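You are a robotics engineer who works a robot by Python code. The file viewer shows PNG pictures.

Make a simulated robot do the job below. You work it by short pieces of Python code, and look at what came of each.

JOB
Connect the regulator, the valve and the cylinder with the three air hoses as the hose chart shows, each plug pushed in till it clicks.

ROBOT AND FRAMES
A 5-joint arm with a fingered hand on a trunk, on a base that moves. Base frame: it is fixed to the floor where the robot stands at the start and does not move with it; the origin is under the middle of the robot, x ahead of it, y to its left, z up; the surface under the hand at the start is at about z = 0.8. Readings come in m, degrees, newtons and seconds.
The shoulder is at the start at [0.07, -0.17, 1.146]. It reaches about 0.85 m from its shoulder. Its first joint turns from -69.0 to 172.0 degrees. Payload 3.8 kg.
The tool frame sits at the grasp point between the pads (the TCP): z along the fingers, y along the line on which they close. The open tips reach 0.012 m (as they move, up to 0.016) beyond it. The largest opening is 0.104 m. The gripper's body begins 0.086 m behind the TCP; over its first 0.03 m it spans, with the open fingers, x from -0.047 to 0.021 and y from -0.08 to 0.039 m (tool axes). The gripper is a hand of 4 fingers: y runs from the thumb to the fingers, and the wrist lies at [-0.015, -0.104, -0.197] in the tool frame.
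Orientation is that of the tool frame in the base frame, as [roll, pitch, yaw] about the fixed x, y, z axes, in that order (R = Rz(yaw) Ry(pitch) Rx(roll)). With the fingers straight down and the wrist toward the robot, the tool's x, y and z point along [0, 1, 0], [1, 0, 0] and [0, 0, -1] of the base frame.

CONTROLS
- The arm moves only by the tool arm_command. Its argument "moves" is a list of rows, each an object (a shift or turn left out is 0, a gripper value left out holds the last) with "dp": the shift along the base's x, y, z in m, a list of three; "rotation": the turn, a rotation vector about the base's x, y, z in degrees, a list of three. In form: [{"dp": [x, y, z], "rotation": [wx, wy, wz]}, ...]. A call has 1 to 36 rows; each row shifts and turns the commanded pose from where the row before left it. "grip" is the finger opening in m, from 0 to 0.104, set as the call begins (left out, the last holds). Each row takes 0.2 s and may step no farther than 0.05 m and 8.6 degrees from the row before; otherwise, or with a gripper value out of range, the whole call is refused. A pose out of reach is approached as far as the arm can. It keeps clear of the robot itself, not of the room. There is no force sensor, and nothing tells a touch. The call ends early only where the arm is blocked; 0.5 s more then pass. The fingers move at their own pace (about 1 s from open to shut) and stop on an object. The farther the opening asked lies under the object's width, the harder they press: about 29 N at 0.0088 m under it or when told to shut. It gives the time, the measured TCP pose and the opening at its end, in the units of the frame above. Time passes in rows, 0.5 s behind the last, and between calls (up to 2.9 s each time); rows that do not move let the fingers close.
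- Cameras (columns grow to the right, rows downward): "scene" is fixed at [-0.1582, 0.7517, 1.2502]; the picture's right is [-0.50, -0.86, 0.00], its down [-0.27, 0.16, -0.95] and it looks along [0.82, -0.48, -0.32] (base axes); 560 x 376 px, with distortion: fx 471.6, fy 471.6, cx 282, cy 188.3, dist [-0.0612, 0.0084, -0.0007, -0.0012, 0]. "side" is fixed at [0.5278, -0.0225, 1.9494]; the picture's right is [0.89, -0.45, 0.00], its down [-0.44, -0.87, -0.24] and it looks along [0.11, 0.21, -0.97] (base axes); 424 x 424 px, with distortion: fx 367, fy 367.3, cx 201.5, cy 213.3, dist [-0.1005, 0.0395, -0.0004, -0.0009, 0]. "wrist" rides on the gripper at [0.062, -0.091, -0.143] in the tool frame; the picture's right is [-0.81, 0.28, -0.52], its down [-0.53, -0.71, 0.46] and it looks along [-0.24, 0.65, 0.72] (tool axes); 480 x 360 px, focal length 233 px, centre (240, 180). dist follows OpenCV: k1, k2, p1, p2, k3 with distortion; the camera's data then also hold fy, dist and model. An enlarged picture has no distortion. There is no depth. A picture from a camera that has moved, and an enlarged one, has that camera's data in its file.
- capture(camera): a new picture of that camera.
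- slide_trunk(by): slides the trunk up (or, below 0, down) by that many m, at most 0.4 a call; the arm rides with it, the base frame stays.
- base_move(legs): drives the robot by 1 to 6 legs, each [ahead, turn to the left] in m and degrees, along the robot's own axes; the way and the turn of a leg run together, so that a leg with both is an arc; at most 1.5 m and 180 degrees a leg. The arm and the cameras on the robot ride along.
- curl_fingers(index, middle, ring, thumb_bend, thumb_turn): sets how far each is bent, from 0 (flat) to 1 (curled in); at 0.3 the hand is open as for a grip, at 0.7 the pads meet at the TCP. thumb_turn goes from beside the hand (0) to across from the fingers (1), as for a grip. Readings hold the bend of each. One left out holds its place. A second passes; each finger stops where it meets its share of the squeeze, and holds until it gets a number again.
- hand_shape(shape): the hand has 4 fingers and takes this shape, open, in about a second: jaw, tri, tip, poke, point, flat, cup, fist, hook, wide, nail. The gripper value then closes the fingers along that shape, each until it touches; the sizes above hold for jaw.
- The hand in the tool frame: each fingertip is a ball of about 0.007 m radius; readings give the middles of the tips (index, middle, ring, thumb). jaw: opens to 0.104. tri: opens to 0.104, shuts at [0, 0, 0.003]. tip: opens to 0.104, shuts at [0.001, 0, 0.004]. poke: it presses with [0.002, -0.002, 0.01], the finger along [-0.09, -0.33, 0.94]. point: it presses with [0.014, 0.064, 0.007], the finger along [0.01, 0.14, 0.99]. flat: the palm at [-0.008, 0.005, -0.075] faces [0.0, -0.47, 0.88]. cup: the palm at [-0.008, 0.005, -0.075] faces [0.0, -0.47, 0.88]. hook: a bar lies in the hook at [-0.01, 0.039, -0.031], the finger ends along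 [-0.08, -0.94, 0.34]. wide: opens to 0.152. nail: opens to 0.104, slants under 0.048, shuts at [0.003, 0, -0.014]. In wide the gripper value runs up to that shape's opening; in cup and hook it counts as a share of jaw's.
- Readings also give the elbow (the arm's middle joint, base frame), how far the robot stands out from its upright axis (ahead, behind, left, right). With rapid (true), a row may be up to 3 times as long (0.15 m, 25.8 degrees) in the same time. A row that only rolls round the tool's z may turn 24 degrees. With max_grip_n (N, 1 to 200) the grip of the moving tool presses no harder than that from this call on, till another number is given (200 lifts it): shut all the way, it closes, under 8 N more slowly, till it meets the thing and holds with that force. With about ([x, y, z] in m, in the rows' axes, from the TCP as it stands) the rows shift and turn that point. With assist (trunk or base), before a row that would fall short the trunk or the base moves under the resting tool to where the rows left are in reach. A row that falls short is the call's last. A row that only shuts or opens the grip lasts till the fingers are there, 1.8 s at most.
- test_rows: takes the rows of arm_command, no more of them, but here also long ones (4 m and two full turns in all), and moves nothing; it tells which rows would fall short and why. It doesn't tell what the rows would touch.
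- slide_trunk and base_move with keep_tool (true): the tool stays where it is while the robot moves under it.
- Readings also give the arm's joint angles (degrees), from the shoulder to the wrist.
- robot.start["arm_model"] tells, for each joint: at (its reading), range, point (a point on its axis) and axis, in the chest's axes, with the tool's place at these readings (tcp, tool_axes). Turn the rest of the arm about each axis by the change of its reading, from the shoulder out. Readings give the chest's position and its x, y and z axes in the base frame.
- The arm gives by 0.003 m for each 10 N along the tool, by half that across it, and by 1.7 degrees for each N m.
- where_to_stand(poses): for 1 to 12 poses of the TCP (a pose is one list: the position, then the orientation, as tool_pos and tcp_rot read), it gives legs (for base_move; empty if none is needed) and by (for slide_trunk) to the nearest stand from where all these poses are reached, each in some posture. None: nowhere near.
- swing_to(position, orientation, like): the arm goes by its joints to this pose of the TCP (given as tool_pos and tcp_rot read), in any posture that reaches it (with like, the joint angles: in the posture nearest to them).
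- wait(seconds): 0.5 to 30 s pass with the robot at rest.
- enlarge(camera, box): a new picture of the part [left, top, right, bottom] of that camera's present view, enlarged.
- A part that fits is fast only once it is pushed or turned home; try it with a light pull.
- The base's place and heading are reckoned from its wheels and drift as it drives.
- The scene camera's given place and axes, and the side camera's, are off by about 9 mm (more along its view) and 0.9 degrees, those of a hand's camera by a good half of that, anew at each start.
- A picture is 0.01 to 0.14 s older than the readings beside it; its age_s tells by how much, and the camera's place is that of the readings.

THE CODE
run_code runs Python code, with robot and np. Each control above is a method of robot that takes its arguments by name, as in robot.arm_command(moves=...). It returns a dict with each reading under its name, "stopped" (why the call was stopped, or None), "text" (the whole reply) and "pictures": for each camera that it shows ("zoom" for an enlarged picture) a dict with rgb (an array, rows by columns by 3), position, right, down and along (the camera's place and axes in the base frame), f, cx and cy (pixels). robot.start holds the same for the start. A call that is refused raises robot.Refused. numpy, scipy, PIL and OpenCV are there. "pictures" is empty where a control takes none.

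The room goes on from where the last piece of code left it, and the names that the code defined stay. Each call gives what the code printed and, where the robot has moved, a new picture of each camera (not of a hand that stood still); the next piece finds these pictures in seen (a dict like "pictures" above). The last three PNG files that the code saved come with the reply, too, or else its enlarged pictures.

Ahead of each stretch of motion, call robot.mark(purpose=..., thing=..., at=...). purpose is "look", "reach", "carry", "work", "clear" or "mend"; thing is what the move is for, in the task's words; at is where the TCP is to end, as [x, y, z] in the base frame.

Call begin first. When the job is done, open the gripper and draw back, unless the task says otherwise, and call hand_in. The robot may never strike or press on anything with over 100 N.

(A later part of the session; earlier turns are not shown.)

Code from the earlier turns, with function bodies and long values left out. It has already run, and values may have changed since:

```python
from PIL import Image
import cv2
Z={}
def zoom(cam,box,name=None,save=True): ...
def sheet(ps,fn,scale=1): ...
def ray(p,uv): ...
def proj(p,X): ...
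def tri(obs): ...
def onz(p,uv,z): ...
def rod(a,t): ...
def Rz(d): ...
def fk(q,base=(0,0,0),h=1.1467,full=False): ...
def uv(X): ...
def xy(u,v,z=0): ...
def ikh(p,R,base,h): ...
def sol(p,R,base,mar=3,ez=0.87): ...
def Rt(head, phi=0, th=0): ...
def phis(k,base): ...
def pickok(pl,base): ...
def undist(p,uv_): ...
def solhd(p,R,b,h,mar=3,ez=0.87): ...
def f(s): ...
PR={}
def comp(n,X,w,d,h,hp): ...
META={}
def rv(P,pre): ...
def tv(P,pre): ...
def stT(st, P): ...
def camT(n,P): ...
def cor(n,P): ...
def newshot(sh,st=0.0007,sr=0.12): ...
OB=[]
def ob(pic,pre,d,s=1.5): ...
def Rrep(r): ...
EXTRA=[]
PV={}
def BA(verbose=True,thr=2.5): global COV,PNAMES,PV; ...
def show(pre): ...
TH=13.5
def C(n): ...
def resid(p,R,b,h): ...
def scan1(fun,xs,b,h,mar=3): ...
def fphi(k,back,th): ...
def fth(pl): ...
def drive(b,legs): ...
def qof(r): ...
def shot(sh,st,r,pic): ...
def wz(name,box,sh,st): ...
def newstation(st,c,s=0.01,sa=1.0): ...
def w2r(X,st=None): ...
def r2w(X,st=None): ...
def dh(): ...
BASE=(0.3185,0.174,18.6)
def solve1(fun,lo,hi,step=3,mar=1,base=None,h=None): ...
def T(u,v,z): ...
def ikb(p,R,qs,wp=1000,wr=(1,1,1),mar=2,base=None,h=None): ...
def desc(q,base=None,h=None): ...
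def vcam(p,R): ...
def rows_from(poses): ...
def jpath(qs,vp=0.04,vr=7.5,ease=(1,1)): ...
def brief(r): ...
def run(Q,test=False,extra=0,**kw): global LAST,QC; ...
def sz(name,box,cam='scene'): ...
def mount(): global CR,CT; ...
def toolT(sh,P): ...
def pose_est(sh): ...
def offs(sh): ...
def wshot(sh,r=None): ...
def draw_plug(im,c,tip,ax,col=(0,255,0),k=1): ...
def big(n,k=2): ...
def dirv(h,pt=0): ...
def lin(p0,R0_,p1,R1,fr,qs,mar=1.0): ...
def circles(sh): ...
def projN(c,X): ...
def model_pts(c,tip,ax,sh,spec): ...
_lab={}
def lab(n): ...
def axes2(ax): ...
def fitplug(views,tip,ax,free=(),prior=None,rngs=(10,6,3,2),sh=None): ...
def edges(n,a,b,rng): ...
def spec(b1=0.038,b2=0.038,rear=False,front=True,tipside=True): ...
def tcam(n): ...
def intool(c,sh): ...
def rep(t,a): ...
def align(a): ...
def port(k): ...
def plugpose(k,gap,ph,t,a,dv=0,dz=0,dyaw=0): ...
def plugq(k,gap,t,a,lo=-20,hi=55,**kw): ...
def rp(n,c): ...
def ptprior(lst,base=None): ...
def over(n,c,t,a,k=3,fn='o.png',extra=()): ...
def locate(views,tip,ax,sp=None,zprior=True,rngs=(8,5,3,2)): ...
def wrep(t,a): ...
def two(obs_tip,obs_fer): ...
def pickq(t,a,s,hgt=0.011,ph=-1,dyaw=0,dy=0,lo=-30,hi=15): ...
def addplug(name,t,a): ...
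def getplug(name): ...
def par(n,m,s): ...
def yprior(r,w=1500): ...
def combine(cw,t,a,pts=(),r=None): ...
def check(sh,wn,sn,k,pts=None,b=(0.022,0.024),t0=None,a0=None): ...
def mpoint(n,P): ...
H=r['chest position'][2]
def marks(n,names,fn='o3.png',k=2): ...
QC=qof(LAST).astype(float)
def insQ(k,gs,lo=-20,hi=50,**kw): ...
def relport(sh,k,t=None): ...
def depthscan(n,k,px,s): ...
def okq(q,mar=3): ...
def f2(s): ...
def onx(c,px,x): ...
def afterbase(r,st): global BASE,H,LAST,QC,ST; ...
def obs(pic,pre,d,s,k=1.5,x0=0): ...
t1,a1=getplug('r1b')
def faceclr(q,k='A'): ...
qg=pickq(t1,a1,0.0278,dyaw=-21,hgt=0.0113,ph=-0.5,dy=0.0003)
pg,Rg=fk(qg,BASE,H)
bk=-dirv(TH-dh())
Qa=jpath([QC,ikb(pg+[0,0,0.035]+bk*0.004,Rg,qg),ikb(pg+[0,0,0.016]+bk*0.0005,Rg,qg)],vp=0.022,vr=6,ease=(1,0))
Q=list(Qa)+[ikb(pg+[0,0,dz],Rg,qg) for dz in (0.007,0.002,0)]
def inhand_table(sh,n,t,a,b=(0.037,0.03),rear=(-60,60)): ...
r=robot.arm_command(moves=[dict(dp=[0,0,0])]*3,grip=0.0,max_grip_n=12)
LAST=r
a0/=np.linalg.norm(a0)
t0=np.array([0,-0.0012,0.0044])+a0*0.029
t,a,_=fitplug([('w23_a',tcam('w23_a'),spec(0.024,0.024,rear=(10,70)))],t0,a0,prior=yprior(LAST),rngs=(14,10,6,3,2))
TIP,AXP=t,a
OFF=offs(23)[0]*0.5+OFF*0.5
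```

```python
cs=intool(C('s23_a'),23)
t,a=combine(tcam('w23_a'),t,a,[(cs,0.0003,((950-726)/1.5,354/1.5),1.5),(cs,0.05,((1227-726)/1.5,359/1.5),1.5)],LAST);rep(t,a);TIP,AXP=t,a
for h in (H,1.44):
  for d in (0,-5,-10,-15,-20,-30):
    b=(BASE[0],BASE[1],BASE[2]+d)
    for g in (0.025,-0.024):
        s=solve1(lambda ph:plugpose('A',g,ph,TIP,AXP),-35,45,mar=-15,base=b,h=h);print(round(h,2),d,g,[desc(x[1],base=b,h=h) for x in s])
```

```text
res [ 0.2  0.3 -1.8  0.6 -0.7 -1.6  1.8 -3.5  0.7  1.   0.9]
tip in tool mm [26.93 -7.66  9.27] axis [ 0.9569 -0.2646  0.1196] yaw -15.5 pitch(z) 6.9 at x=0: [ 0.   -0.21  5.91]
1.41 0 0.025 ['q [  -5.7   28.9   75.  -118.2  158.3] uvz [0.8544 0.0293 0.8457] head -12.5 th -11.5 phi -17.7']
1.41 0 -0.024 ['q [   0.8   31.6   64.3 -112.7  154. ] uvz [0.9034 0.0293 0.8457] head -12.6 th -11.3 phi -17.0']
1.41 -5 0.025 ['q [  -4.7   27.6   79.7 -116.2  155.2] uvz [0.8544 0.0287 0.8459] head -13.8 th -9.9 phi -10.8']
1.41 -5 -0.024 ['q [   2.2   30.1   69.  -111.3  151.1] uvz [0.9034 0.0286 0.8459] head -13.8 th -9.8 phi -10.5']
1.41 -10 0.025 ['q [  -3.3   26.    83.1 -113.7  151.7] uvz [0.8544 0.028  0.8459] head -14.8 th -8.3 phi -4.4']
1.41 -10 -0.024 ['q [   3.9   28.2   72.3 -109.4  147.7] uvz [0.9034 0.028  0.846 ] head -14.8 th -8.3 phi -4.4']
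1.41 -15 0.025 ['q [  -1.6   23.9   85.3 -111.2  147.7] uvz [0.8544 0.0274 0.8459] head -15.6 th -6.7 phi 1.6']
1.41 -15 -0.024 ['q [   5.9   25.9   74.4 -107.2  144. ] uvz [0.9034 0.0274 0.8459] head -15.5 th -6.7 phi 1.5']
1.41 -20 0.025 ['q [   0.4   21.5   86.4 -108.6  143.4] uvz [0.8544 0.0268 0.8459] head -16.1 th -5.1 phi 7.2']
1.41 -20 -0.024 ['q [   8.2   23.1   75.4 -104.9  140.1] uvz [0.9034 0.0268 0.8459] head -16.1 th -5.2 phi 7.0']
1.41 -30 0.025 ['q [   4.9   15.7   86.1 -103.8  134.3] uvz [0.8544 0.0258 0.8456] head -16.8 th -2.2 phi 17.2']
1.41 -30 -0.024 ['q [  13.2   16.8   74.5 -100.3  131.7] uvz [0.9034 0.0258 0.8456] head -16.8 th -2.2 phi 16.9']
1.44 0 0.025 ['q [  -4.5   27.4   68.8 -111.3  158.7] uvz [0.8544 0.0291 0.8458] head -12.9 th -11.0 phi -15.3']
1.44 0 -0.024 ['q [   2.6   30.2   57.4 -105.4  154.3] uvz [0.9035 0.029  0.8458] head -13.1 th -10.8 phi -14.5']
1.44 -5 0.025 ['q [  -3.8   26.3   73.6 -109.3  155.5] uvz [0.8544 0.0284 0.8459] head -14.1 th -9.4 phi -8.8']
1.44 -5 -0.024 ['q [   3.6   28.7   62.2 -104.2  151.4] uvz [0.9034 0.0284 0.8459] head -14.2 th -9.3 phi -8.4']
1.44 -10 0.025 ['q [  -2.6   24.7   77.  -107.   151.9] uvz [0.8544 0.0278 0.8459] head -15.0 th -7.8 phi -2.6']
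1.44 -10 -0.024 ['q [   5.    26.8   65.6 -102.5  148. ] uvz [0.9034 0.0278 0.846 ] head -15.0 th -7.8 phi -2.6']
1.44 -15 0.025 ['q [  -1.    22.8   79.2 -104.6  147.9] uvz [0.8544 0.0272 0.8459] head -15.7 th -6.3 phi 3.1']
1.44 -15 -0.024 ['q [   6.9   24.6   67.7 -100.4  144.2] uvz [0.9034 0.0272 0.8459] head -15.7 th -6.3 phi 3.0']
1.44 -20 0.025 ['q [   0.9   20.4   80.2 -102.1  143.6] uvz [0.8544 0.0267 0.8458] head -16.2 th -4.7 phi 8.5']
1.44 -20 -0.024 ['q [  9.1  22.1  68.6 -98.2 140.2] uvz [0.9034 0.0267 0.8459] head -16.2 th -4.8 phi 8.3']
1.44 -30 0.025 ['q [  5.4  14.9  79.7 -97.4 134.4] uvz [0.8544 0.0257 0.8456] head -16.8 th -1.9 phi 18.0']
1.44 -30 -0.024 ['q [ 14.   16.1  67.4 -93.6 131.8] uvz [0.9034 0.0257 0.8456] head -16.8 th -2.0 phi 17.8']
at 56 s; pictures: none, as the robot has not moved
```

```python
robot.mark(purpose='carry',thing='red hose plug to valve port A',at=[float(v) for v in plugpose('A',0.004,-15,TIP,AXP)[0]])
r=robot.slide_trunk(by=0.035);LAST=r;brief(r);H=r['chest position'][2]
TIP=np.array([0.0272,-0.0079,0.0086]);AXP=np.array([0.9569,-0.262,0.105]);AXP/=np.linalg.norm(AXP)
q3=plugq('A',0.025,TIP,AXP,lo=-35);pc,Rc=fk(QC,BASE,H);p3,R3=fk(q3,BASE,H)
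qm=ikb(pc*0.35+p3*0.65-dirv(TH-dh())*0.003,fk((QC+q3)/2,BASE,H)[1],(QC+q3)/2)
Q=jpath([QC,qm,q3],vp=0.012,vr=6.5)
for q in Q:
    p,R=fk(q,BASE,H);print(desc(q),'tip',uv(r2w(p+OFF+R@TIP)))
r=run(Q);wshot(24)
wz('w24_p',[190,190,280,257.5],24,2);sz('s24_a',[215,180,275,220]);sheet([Z['w24_p'],Z['s24_a']],'o1.png',1.5);Image.fromarray(big('W24')).save('o2.png')
```

```text
t 57.4 stopped None pos [0.8416, 0.2359, 0.8474] rot [179.2, -5.7, 38.2] open 0.0079 q [-21.4  33.4  90.1 -88.4 133. ] chest [0.3171, 0.176, 1.4419] [-0.897, 0.043]
   tips [[0.0089, 0.0089, 0.0039], [-0.0086, 0.0141, 0.004], [-0.0251, -0.0032, -0.0649], [-0.0005, -0.0144, 0.0034]] [0.68, 0.65, 1.0, 0.66, 1.0]
q [-21.2  33.2  89.5 -87.9 132.8] uvz [0.8752 0.0525 0.8448] head 26.1 th -5.6 phi -0.5 tip [0.8969 0.0714 0.8391]
q [-20.7  32.8  89.2 -89.5 134.2] uvz [0.8728 0.0509 0.845 ] head 24.1 th -5.5 phi -1.0 tip [0.8952 0.0689 0.8392]
q [-19.6  32.1  88.3 -92.4 136.8] uvz [0.8686 0.0474 0.8451] head 20.0 th -5.5 phi -2.1 tip [0.8924 0.0637 0.8392]
q [-17.8  31.1  86.6 -96.3 140.5] uvz [0.8638 0.0425 0.845 ] head 14.2 th -5.7 phi -4.0 tip [0.8893 0.056  0.839 ]
q [ -15.7   30.2   84.2 -100.   144.1] uvz [0.8602 0.0385 0.8451] head 8.5 th -6.2 phi -6.0 tip [0.8871 0.0492 0.839 ]
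q [ -13.3   29.3   81.4 -103.3  147.8] uvz [0.8578 0.0363 0.8455] head 2.9 th -7.0 phi -8.0 tip [0.8858 0.0439 0.8396]
q [ -10.5   28.6   77.6 -106.2  151.3] uvz [0.8563 0.0336 0.8454] head -2.5 th -7.9 phi -10.3 tip [0.885  0.0381 0.8396]
q [  -7.4   27.9   73.  -108.8  154.6] uvz [0.8552 0.0307 0.8452] head -7.7 th -8.9 phi -12.9 tip [0.8843 0.0322 0.8397]
q [  -5.    27.5   69.4 -110.4  156.9] uvz [0.8546 0.0293 0.8453] head -11.2 th -9.8 phi -14.8 tip [0.8838 0.0286 0.8401]
q [  -3.8   27.3   67.5 -111.1  158. ] uvz [0.8543 0.0288 0.8456] head -13.0 th -10.2 phi -15.7 tip [0.8835 0.0271 0.8405]
t 59.6 stopped None pos [0.8258, 0.2091, 0.85] rot [163.9, -10.3, -1.1] open 0.0079 q [  -3.8   27.5   67.9 -111.8  157.9] chest [0.3166, 0.1761, 1.4419] [-0.897, 0.043]
   tips [[0.0089, 0.0089, 0.0039], [-0.0086, 0.0141, 0.004], [-0.0251, -0.0032, -0.0649], [-0.0005, -0.0144, 0.0034]] [0.68, 0.65, 1.0, 0.66, 1.0]
   aim [0.8251 0.2089 0.8456] q [  -3.8   27.3   67.5 -111.1  158. ] err mm [0.7 0.2 4.4] rot err [-0.4 -0.1 -0.2]
at 60 s; pictures: scene, wrist, side, o1.png, o2.png
```

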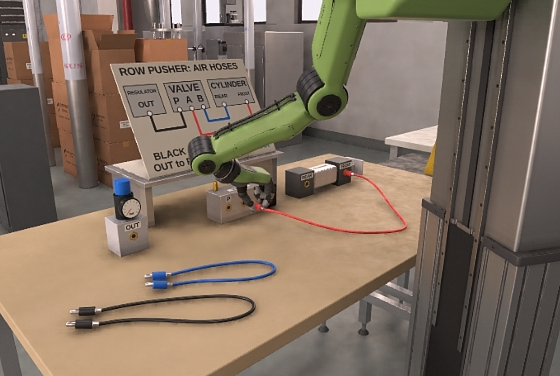

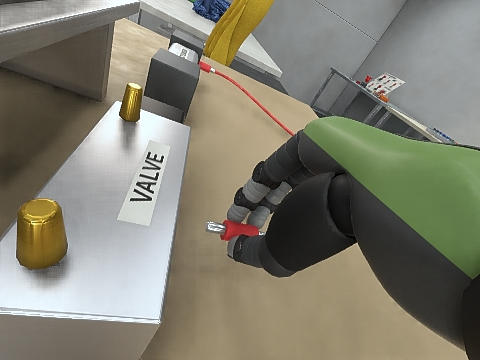

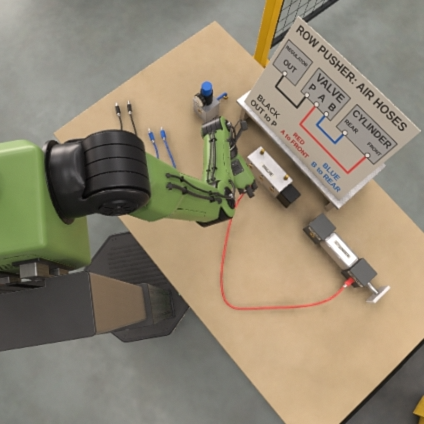

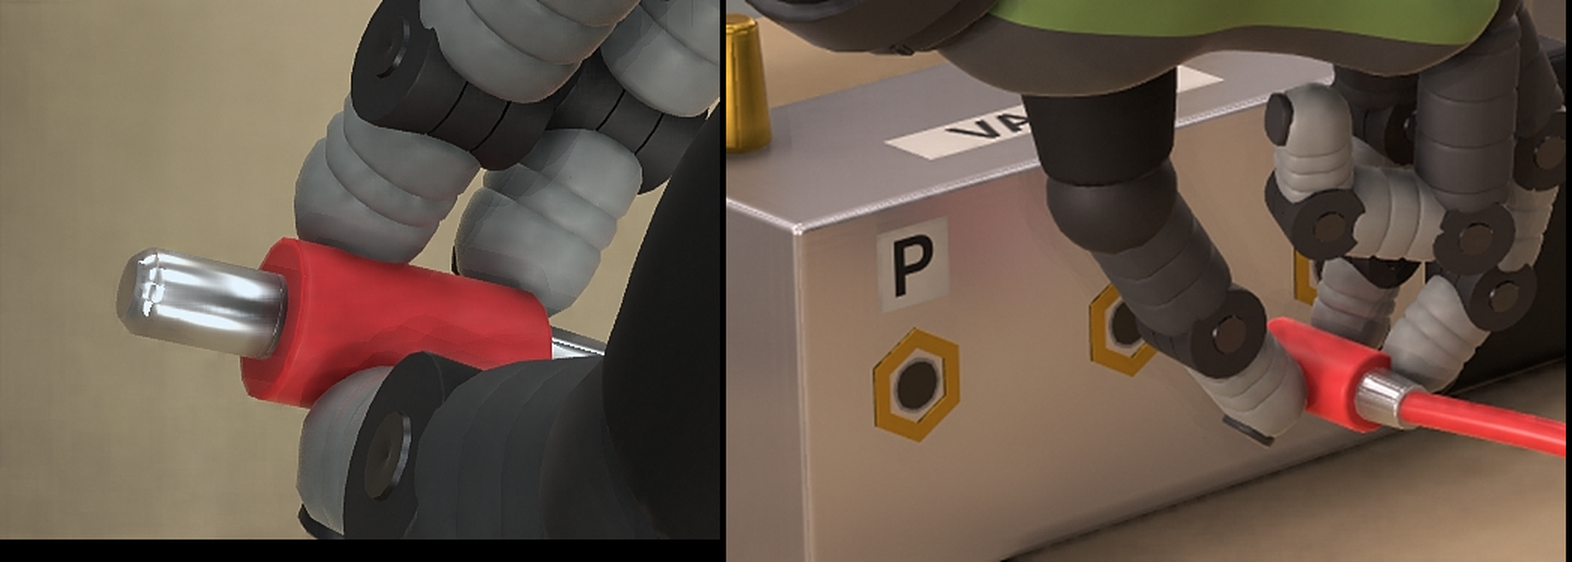

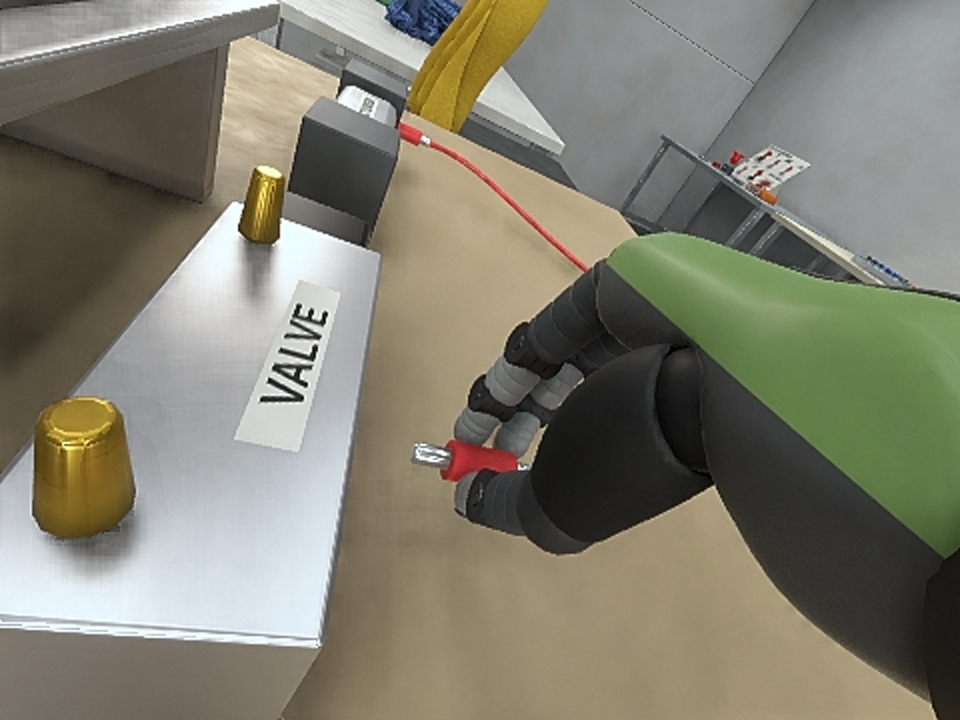

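```python
wz('w24_b',[100,70,220,160],24,2);wz('w24_c',[110,285,210,360],24,2);wz('w24_d',[130,20,230,95],24,2)
marks('w24_b',['val:tfr','val:tbr'],'o1.png');marks('w24_c',['val:tfl'],'o2.png');marks('w24_d',['cyl:R:tfl','cyl:R:tbl','cyl:R:tbr','cyl:R:tfr'],'o3.png')
```

```text
val:tfr [368.8 227.6]
val:tbr [ 71.8 121.1]
val:tfl [267.4 177.4]
cyl:R:tfl [333.  280.5]
cyl:R:tbl [108.6 182.8]
cyl:R:tbr [149.7 131.4]
cyl:R:tfr [340.9 218.6]
at 60 s; pictures: o1.png, o2.png, o3.png
```

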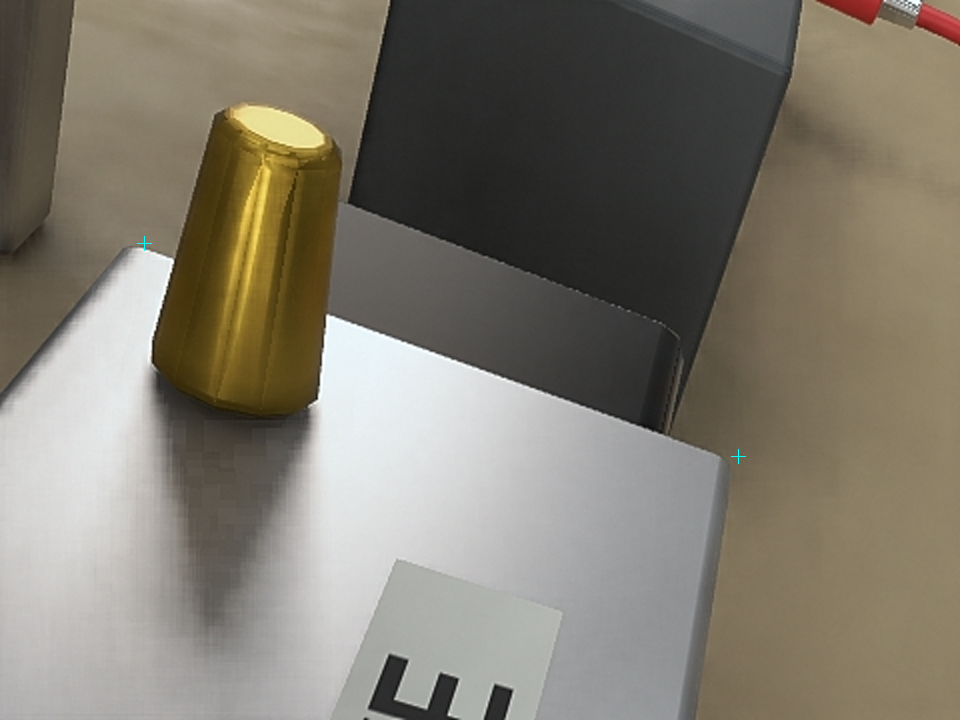

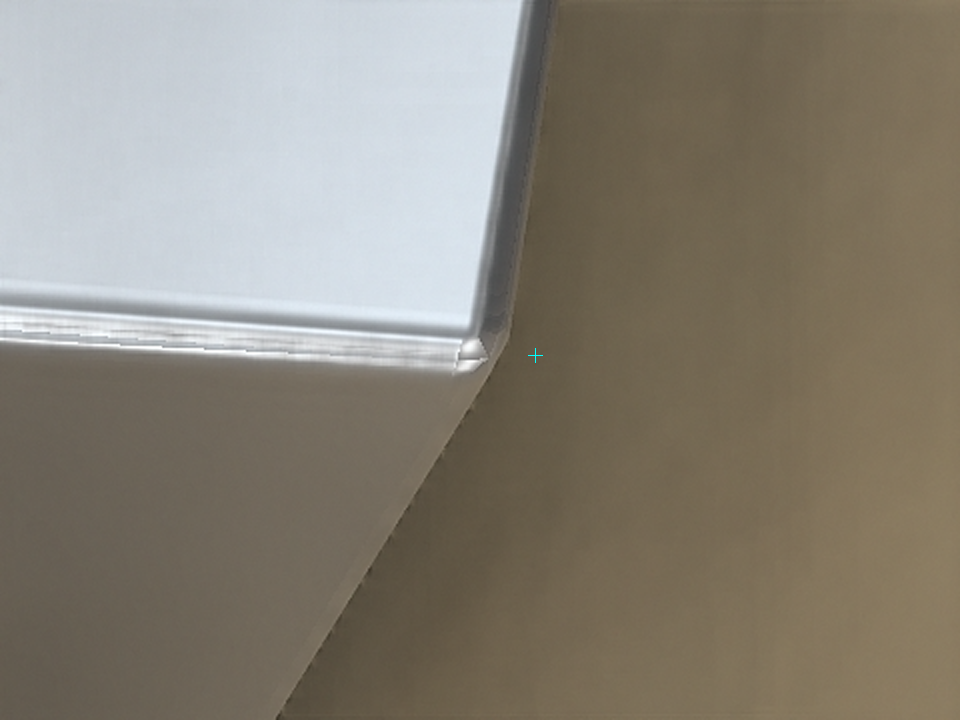

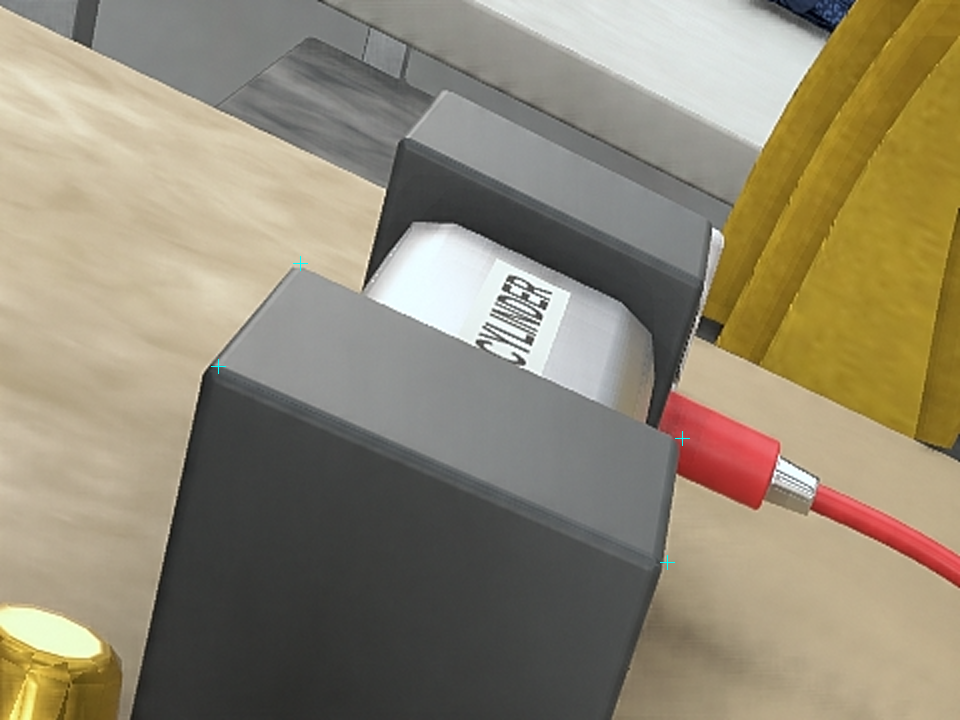

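```python
for n in PR:
    if n.startswith('sh') and n[-3:] in('_t0','_t1'): PR[n]=(0,0.001)
def newshot(sh,st=0.001,sr=0.12):
    for i in range(3): par(f'sh{sh}_t{i}',0,st if i<2 else 0.0007);par(f'sh{sh}_r{i}',0,sr)
obs('w24_b','val:',dict(tfr=(726,459),tbr=(134,247)),2.5,k=2);obs('w24_c','val:',dict(tfl=(495,352)),4,k=2)
obs('w24_d','cyl:',{'R:tfl':(658,563),'R:tbl':(208,368),'R:tbr':(296,268),'R:tfr':(675,439),'F:tbl':(403,140),'F:tfl':(698,283),'F:tfr':(711,224),'F:tbr':(445,90)},2.5,k=2)
obs('s24_a','val:',dict(P=(917,384)),1,x0=726)
def BA(verbose=True,thr=2.5):
    global PV,COV,PNAMES
    used={f'sh{META[o[0]][2]}_' for o in OB if META[o[0]][0]=='wrist'}|{f"sh{o[1].split(':')[1]}_" for o in OB if o[1][:3]=='tl:'}
    names=[n for n in PR if not n.startswith('sh') or n[:n.index('_')+1] in used];m=np.array([PR[n][0] for n in names]);s=np.array([PR[n][1] for n in names])
    x0=np.array([(PV.get(n,PR[n][0])-PR[n][0])/PR[n][1] for n in names])
    def res(x,det=False):
        P=dict(zip(names,m+s*x));cs={};ps={};r=[]
        for pic,n,v,sg in OB:
            if pic not in cs: cs[pic]=cor(pic,P)
            if n not in ps: ps[n]=mpoint(n,P)
            r.append((proj(cs[pic],ps[n])-v)/sg)
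        if det: return r
        return np.concatenate([x]+r+[np.atleast_1d(e(P)) for e in EXTRA])
    x=x0.copy()
    for it in range(3):
        r0=res(x)
        if it<2: J=np.array([(res(x+np.eye(len(x))[i]*1e-3)-r0)/1e-3 for i in range(len(x))]).T
        dx=np.linalg.lstsq(J,-r0,rcond=None)[0];x+=dx
        if abs(dx).max()<0.02: break
    PV.update(zip(names,m+s*x));COV=np.linalg.inv(J.T@J)*np.outer(s,s);PNAMES=names
    if verbose:
        print('cost',(res(x)**2).sum().round(1),'n',len(r0)-len(x))
        for (pic,n,v,sg),r in zip(OB,res(x,True)):
            if np.linalg.norm(r)>thr: print('  outlier',pic,n,r*sg)
BA();show(['sh24','wrist']);print(offs(24))
def sp(x,y,k=1.5,x0=726): return ((x-x0+.5)/k-.5,(y+.5)/k-.5)
t,a=check(24,'w24_p','s24_a','A',pts=[(0.05,sp(1404,410),1.5),(0.04,sp(1372,393),2)],b=(0.024,0.021))
```

```text
cost 124.9 n 414
sh24_t0=-0.0005(0.0008) sh24_r0=-0.0390(0.0861) sh24_t1=-0.0000(0.0007) sh24_r1=0.0002(0.1135) sh24_t2=0.0004(0.0005) sh24_r2=0.0468(0.0931)
wrist_t0=-0.0042(0.0004) wrist_r0=-0.0454(0.0973) wrist_t1=-0.0035(0.0004) wrist_r1=0.5733(0.1114) wrist_t2=0.0049(0.0005) wrist_r2=0.2025(0.1050)
(array([ 0.0012, -0.0013,  0.0031]), array([-0.262 , -0.0743, -0.0391]))
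median res px 0.22
tip in tool mm [27.1  -7.35 10.62] axis [ 0.955  -0.2377  0.1772] yaw -14.0 pitch(z) 10.2 at x=0: [ 0.   -0.61  5.59]
res [ 0.3 -0.5  0.  -0.1 -0.8  1.1 -1.1 -0.9  0.3  0.7  0.9]
tip in tool mm [27.28 -7.84  9.51] axis [ 0.9581 -0.2578  0.1245] yaw -15.1 pitch(z) 7.2 at x=0: [ 0.   -0.5   5.97]
tip rel. port (in, left, up) mm [-24.8  -1.5   2.1] axis yaw -0.5 pitch -1.0
overlay origin 0.0 39.0 scale 2.0833333333333335
overlay origin 203.66666666666666 148.0 scale 3.171247357293869
at 60 s; pictures: fit.png, o1.png, o2.png
```

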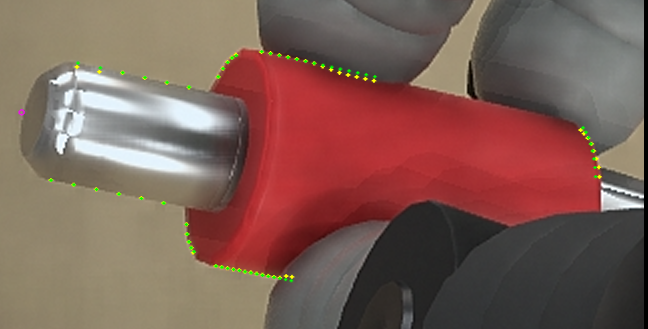

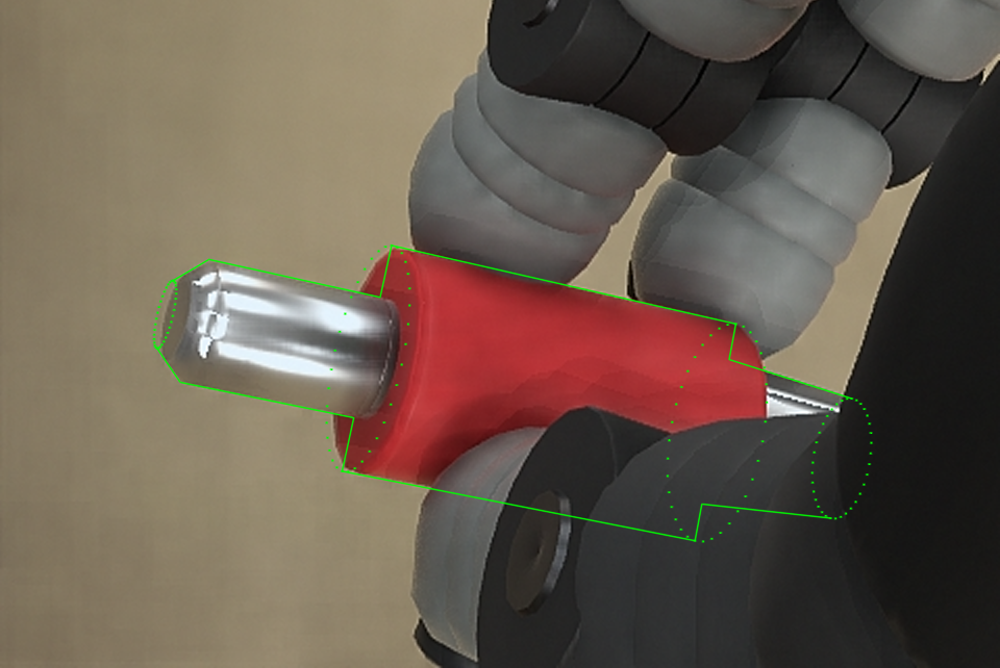

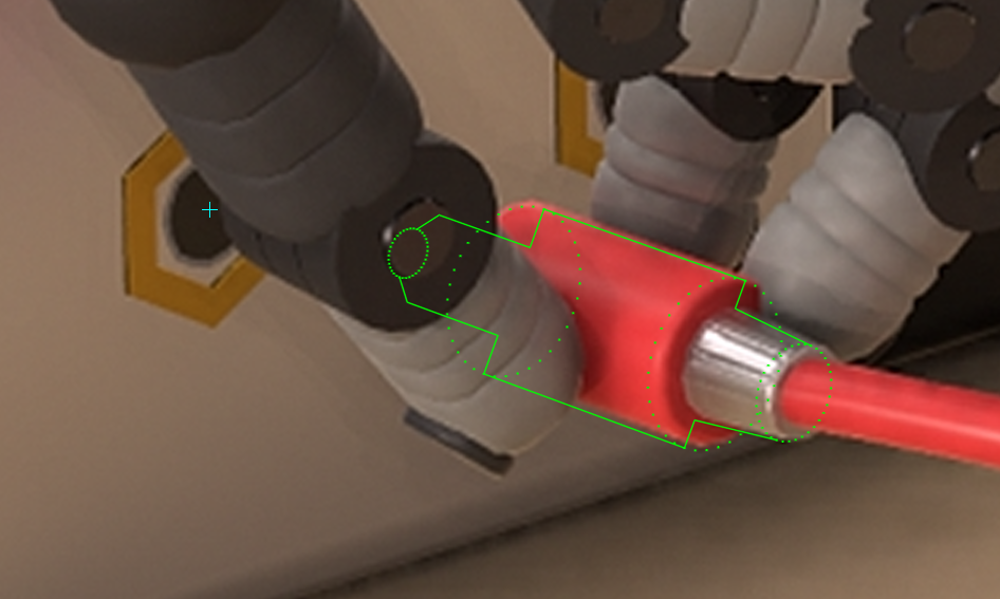

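```python
vw=t-tcam('w24_p')['position'];vw/=np.linalg.norm(vw)
TIP=t-vw*0.0007;AXP=a-vw*0.012;AXP/=np.linalg.norm(AXP);rep(TIP,AXP);OFF=offs(24)[0]
Q=insQ('A',(0.020,0.012,0.006,0.003),lo=-35)
for q in Q: print(desc(q))
r=run(Q);wshot(25)
wz('w25_p',[180,190,280,265],25,2);sz('s25_a',[215,180,275,220])
wz('w25_all',[90,60,330,360],25,2);marks('w25_all',['val:tfr','val:tbr','val:tfl'],'o3.png',k=3)
t,a=check(25,'w25_p','s25_a','A',b=(0.022,0.021))
```

```text
tip in tool mm [27.44 -8.16  8.91] axis [ 0.9582 -0.2625  0.1139] yaw -15.3 pitch(z) 6.5 at x=0: [ 0.   -0.64  5.65]
q [  -3.8   27.3   67.5 -111.1  158. ] uvz [0.8539 0.0292 0.8456] head -12.9 th -10.2 phi -15.7
q [  -3.3   27.4   66.4 -109.8  158.1] uvz [0.8584 0.03   0.8428] head -13.0 th -10.6 phi -15.1
q [  -2.2   27.9   64.6 -109.   157.4] uvz [0.8664 0.03   0.8428] head -13.0 th -10.5 phi -15.1
q [  -1.3   28.2   63.2 -108.3  156.8] uvz [0.8724 0.0299 0.8428] head -13.0 th -10.5 phi -15.0
q [  -0.9   28.4   62.5 -108.   156.6] uvz [0.8754 0.0299 0.8428] head -13.0 th -10.5 phi -14.9
t 61.1 stopped None pos [0.8477, 0.2132, 0.846] rot [164.9, -10.8, -1.1] open 0.0076 q [  -1.1   28.6   63.1 -108.5  156.7] chest [0.3166, 0.176, 1.4419] [-0.897, 0.043]
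   tips [[0.0089, 0.0089, 0.0039], [-0.0091, 0.0126, 0.0036], [-0.0251, -0.0032, -0.0649], [0.0013, -0.0146, 0.0026]] [0.68, 0.66, 1.0, 0.66, 1.0]
   aim [0.846  0.214  0.8428] q [  -0.9   28.4   62.5 -108.   156.6] err mm [ 1.7 -0.8  3.2] rot err [-0.2 -0.3 -0. ]
val:tfr [247.4  85.8]
val:tbr [163.4  55.9]
val:tfl [251.3 317.9]
median res px 0.47
tip in tool mm [27.8  -5.6  10.62] axis [ 0.973  -0.164   0.1627] yaw -9.6 pitch(z) 9.4 at x=0: [ 0.   -0.92  5.97]
tip rel. port (in, left, up) mm [-3.3 -4.1 -1.8] axis yaw -6.4 pitch -1.0
overlay origin 0.0 43.0 scale 2.0833333333333335
overlay origin 205.0 148.66666666666666 scale 3.9682539682539684
at 62 s; pictures: scene, wrist, side, fit.png, o1.png, o2.png
```

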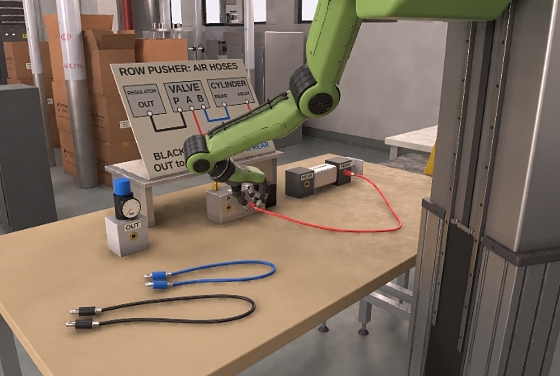

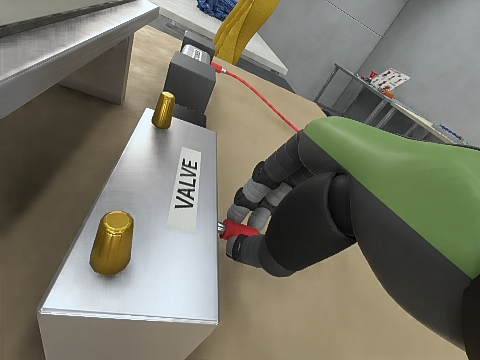

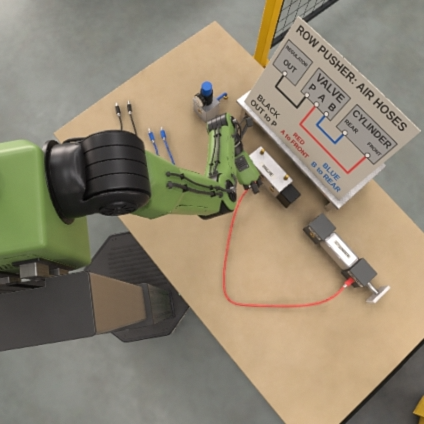

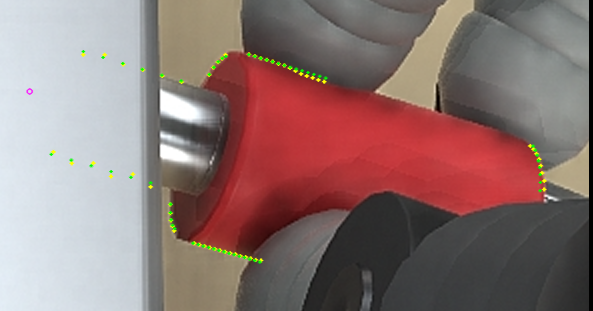

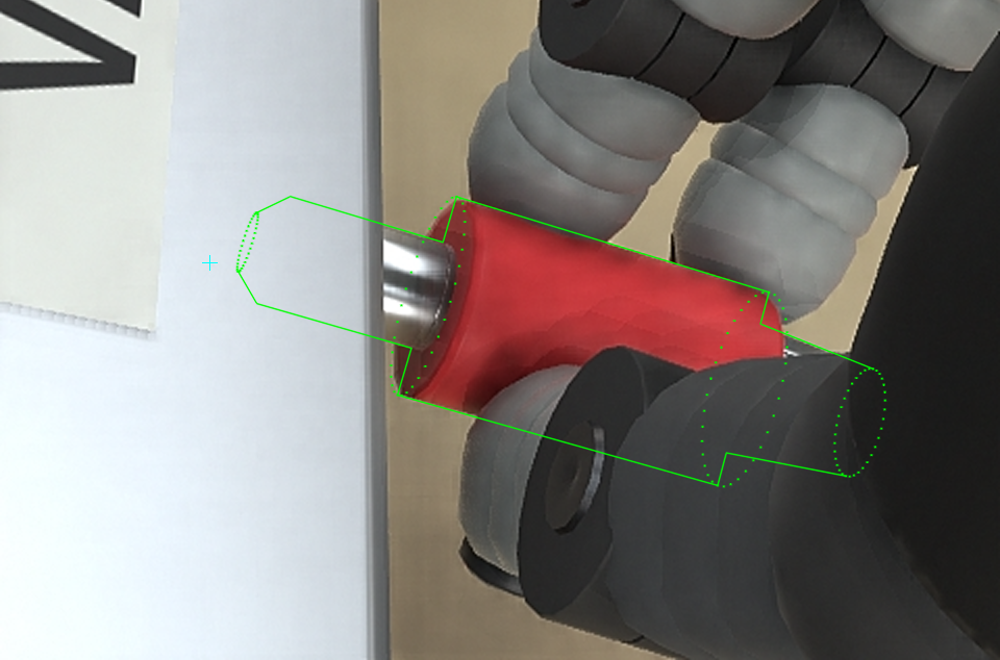

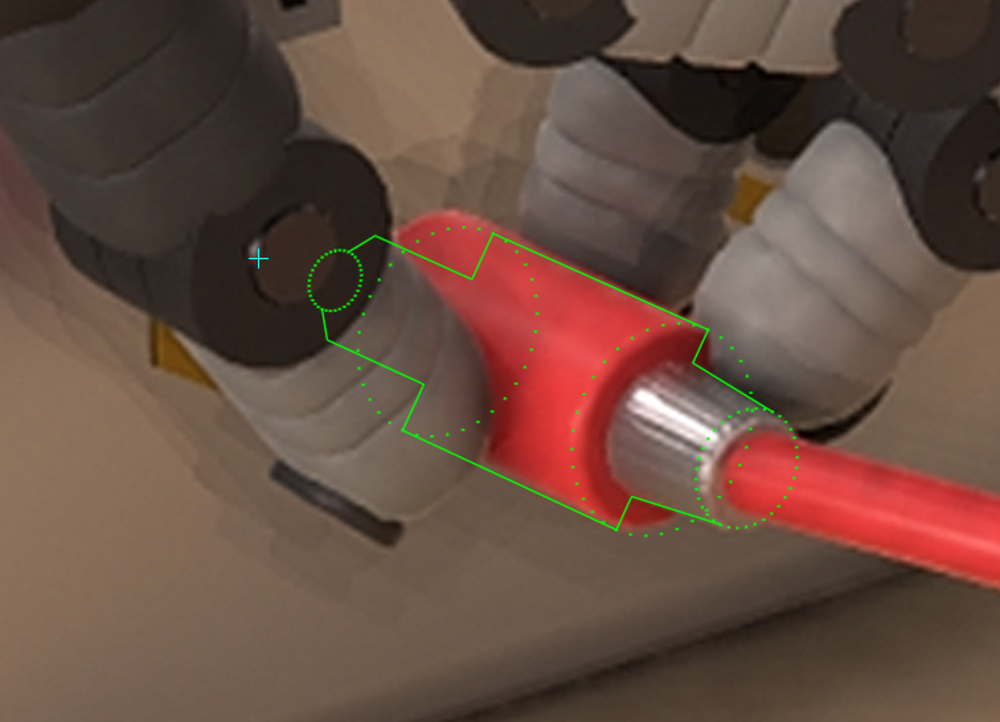

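```python
def op(x,y,o,s): return (o[0]+(x+.5)/s-.5,o[1]+(y+.5)/s-.5)
wz('w25_b',[130,80,230,155],25,2);wz('w25_c',[170,285,270,360],25,2);wz('w25_e',[0,285,100,360],25,2)
def marks2(lst,fn='o1.png',R=60,k=3):
    ims=[]
    for n,m in lst:
        p=proj(C(n),mpoint(m,PV));x0,y0=int(round(p[0]))-R,int(round(p[1]))-R
        im=np.pad(Z[n]['rgb'],((R,R),(R,R),(0,0)))[y0+R:y0+3*R,x0+R:x0+3*R];im=cv2.resize(im,None,fx=k,fy=k,interpolation=cv2.INTER_CUBIC)
        cv2.drawMarker(im,tuple(((p-[x0,y0]+.5)*k).astype(int).tolist()),(0,255,255),cv2.MARKER_CROSS,14,1);ims.append(im)
        MK[len(ims)-1]=(n,m,x0,y0,R,k)
    sheet(ims,fn)
MK={}
def mkobs(pts,sg):
    for i,pt in enumerate(pts):
        if pt is None: continue
        n,m,x0,y0,R,k=MK[i];OB.append((n,m,np.array([x0+(pt[0]-i*(2*R*k+4)+.5)/k-.5,y0+(pt[1]+.5)/k-.5]),sg[i] if hasattr(sg,'__len__') else sg))
marks2([('w25_b','val:tfr'),('w25_b','val:tbr'),('w25_c','val:tfl'),('w25_e','val:tbl')],R=50)
```

```text
at 63 s; pictures: o1.png
```

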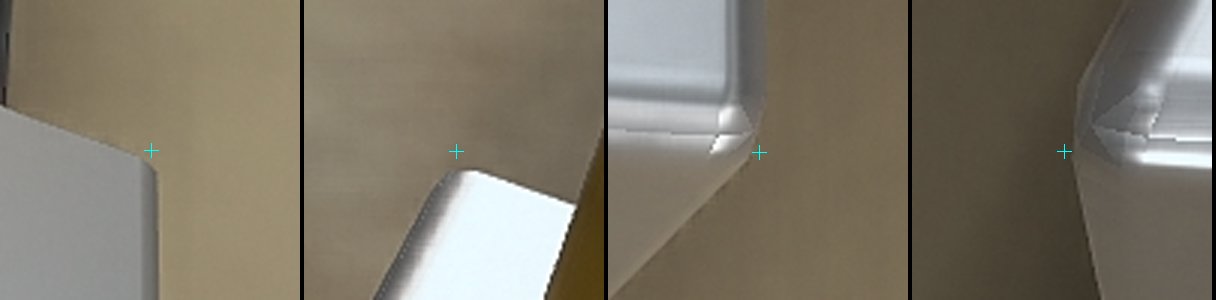

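```python
mkobs([(152,165),(458,171),(748,130),(1090,130)],[2.5,2.5,4,4]);BA()
wz('w25_p',[180,190,280,265],25,2);sz('s25_a',[215,180,275,220]);_lab.clear()
def check(sh,wn,sn,k,pts=None,b=(0.022,0.024),t0=None,a0=None,tipside=True,front=True):
    cw=tcam(wn);t,a,_=fitplug([(wn,cw,spec(*b,rear=(30,70),tipside=tipside,front=front))],TIP if t0 is None else t0,AXP if a0 is None else a0,prior=yprior(LAST));rep(t,a)
    if pts: 
        cs=intool(C(sn),sh);t,a=combine(cw,t,a,[(cs,)+p for p in pts],LAST);rep(t,a)
    p_,R_=toolT(sh,PV);X,yw=port(k);d=Rz(-yw)@(p_+R_@t-X);aw=Rz(-yw)@R_@a
    print('tip rel. port (in, left, up) mm',(d*1000).round(1),'axis yaw %.1f pitch %.1f'%(np.degrees(np.arctan2(aw[1],aw[0])),np.degrees(np.arcsin(aw[2]))))
    Xt=R_.T@(X-p_);over(wn,cw,t,a,k=2,fn='o1.png',extra=[Xt])
    if sn: over(sn,intool(C(sn),sh),t,a,fn='o2.png',extra=[Xt])
    return t,a
o_,s_=(205,148.67),3.968
t,a=check(25,'w25_p','s25_a','A',b=(0.022,0.021),t0=t,a0=a,tipside=False,pts=[(0.05,op(750,468,o_,s_),1.5),(0.04,op(662,423,o_,s_),1.5),(0.014,op(441,317,o_,s_),2)])
```

```text
cost 128.2 n 422
median res px 0.39
tip in tool mm [27.31 -5.19  9.73] axis [ 0.9825 -0.1352  0.1282] yaw -7.8 pitch(z) 7.4 at x=0: [ 0.   -1.43  6.17]
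res [-0.9  1.7 -0.3 -0.1 -0.2 -1.7  1.3 -1.1  1.4 -0.   0.1  0.3  1.2]
tip in tool mm [27.3  -5.47  9.48] axis [ 0.9809 -0.1514  0.1223] yaw -8.8 pitch(z) 7.0 at x=0: [ 0.   -1.25  6.08]
tip rel. port (in, left, up) mm [-3.7 -3.2  0.1] axis yaw -6.4 pitch 1.5
overlay origin 0.0 41.0 scale 2.0833333333333335
overlay origin 205.0 148.33333333333334 scale 3.9893617021276597
at 63 s; pictures: fit.png, o1.png, o2.png
```

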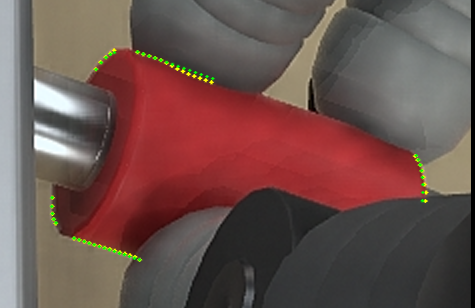

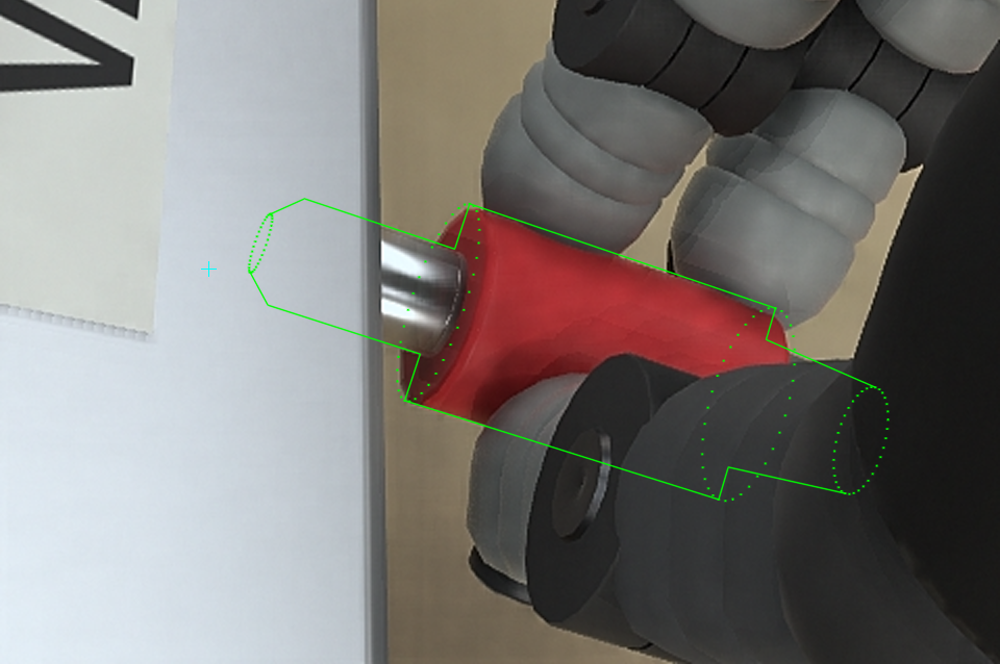

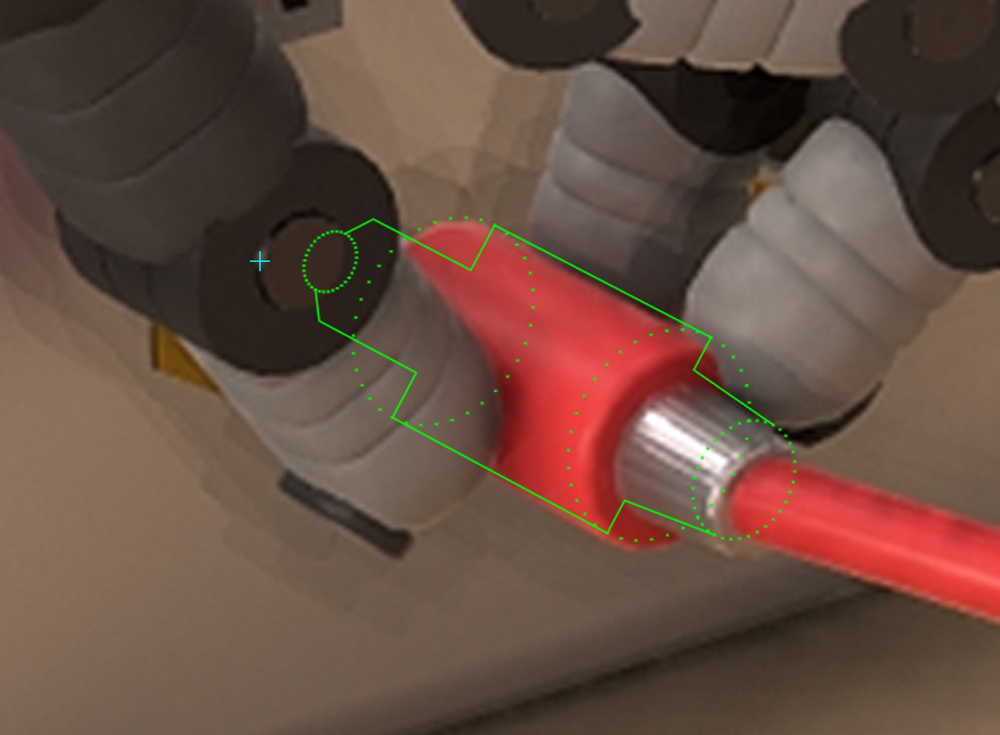

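```python
r=robot.wait(seconds=0.5);LAST=r;brief(r)
old=Z['w25_p'];olds=Z['s25_a']
wz('w25_q',[180,190,280,265],25,2);sz('s25_q',[215,180,275,220])
sheet([old,Z['w25_q']],'o1.png',1.4);sheet([olds,Z['s25_q']],'o2.png',1.4)
```

```text
t 63.1 stopped None pos [0.8476, 0.2131, 0.8459] rot [164.9, -10.8, -1.1] open 0.0075 q [  -1.1   28.6   63.1 -108.5  156.7] chest [0.3166, 0.176, 1.4419] [-0.897, 0.043]
   tips [[0.008, 0.0088, 0.0046], [-0.0093, 0.0123, 0.0033], [-0.0251, -0.0032, -0.0649], [0.0006, -0.0134, 0.0033]] [0.68, 0.67, 1.0, 0.66, 1.0]
at 63 s; pictures: scene, wrist, side, o1.png, o2.png
```

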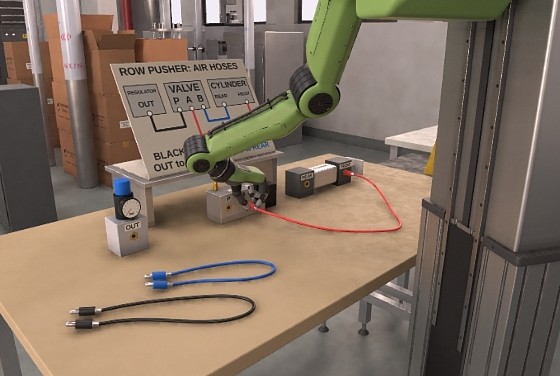

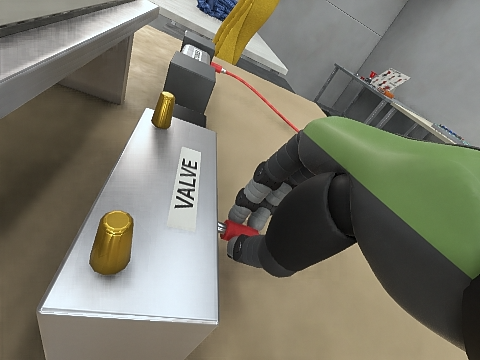

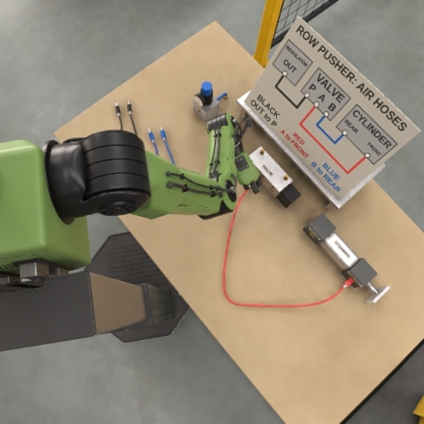

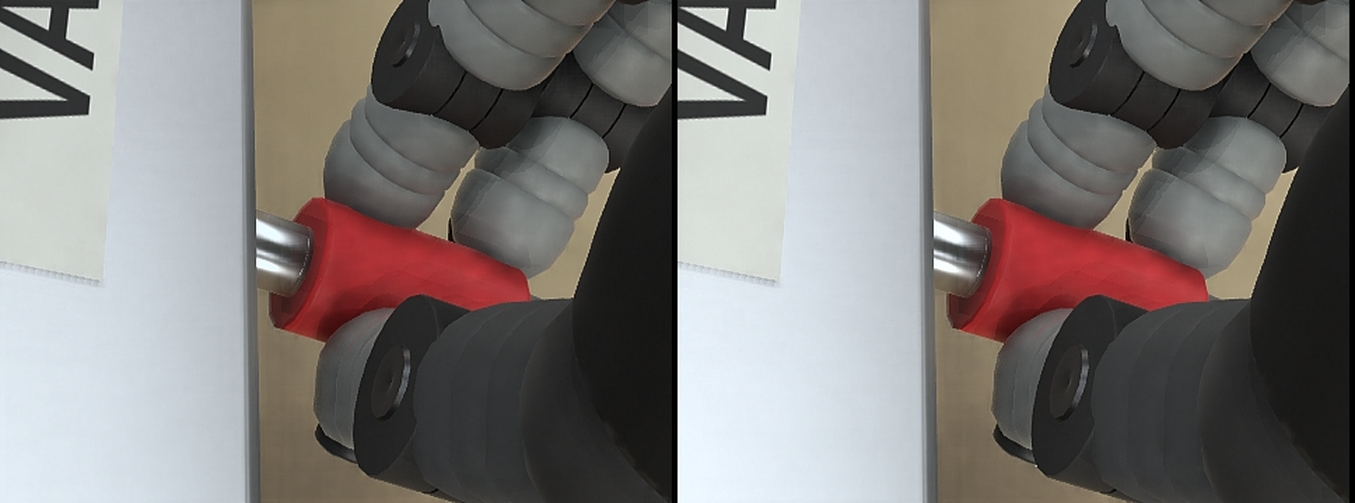

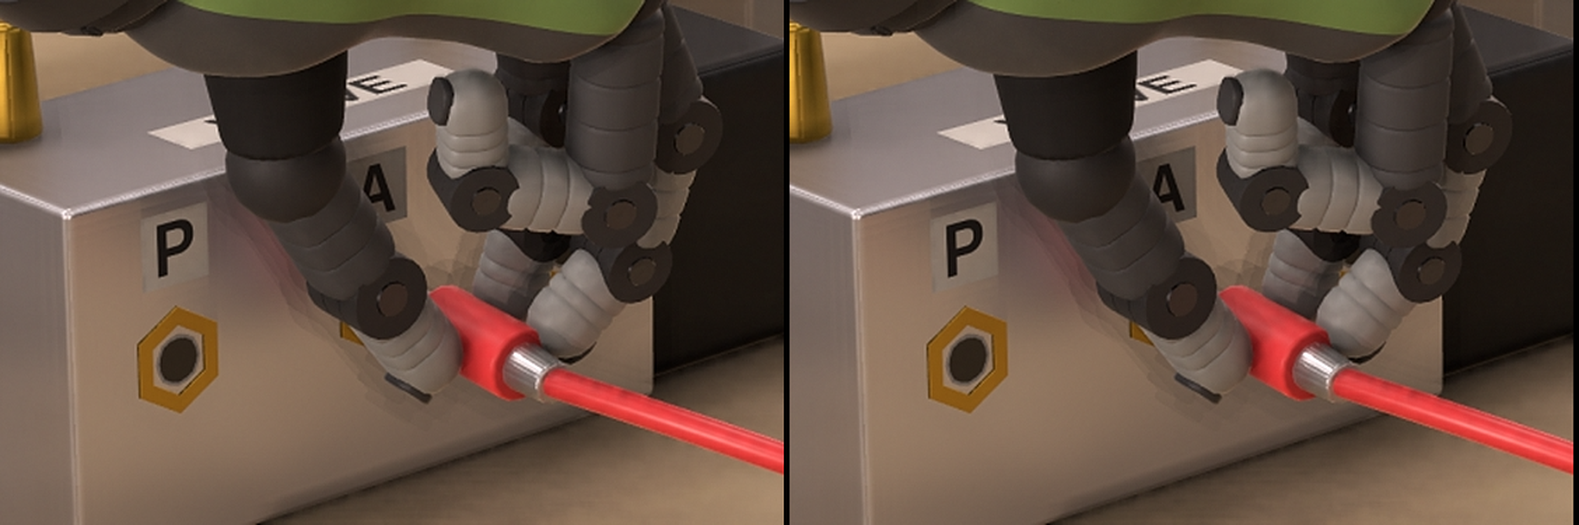

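```python
o_,s_=(205,148.33),3.989
t,a=check(25,'w25_q','s25_q','A',b=(0.019,0.021),t0=t,a0=a,tipside=False,pts=[(0.05,op(757,497,o_,s_),1.2),(0.04,op(664,448,o_,s_),1.2),(0.014,op(444,326,o_,s_),2)])
```

```text
median res px 0.21
tip in tool mm [27.21 -5.45  9.59] axis [ 0.9816 -0.1489  0.1194] yaw -8.6 pitch(z) 6.9 at x=0: [ 0.   -1.32  6.28]
res [ 0.  -0.1 -0.   0.1 -0.6 -0.5 -0.2  0.6 -0.1 -0.1 -0.3  0.1  1.3]
tip in tool mm [27.22 -5.71  9.06] axis [ 0.9826 -0.1665  0.0825] yaw -9.6 pitch(z) 4.7 at x=0: [ 0.   -1.1   6.77]
tip rel. port (in, left, up) mm [-3.8 -2.9  0.5] axis yaw -4.9 pitch 3.5
overlay origin 0.0 41.5 scale 2.0833333333333335
overlay origin 205.0 148.0 scale 3.947368421052632
at 63 s; pictures: fit.png, o1.png, o2.png
```

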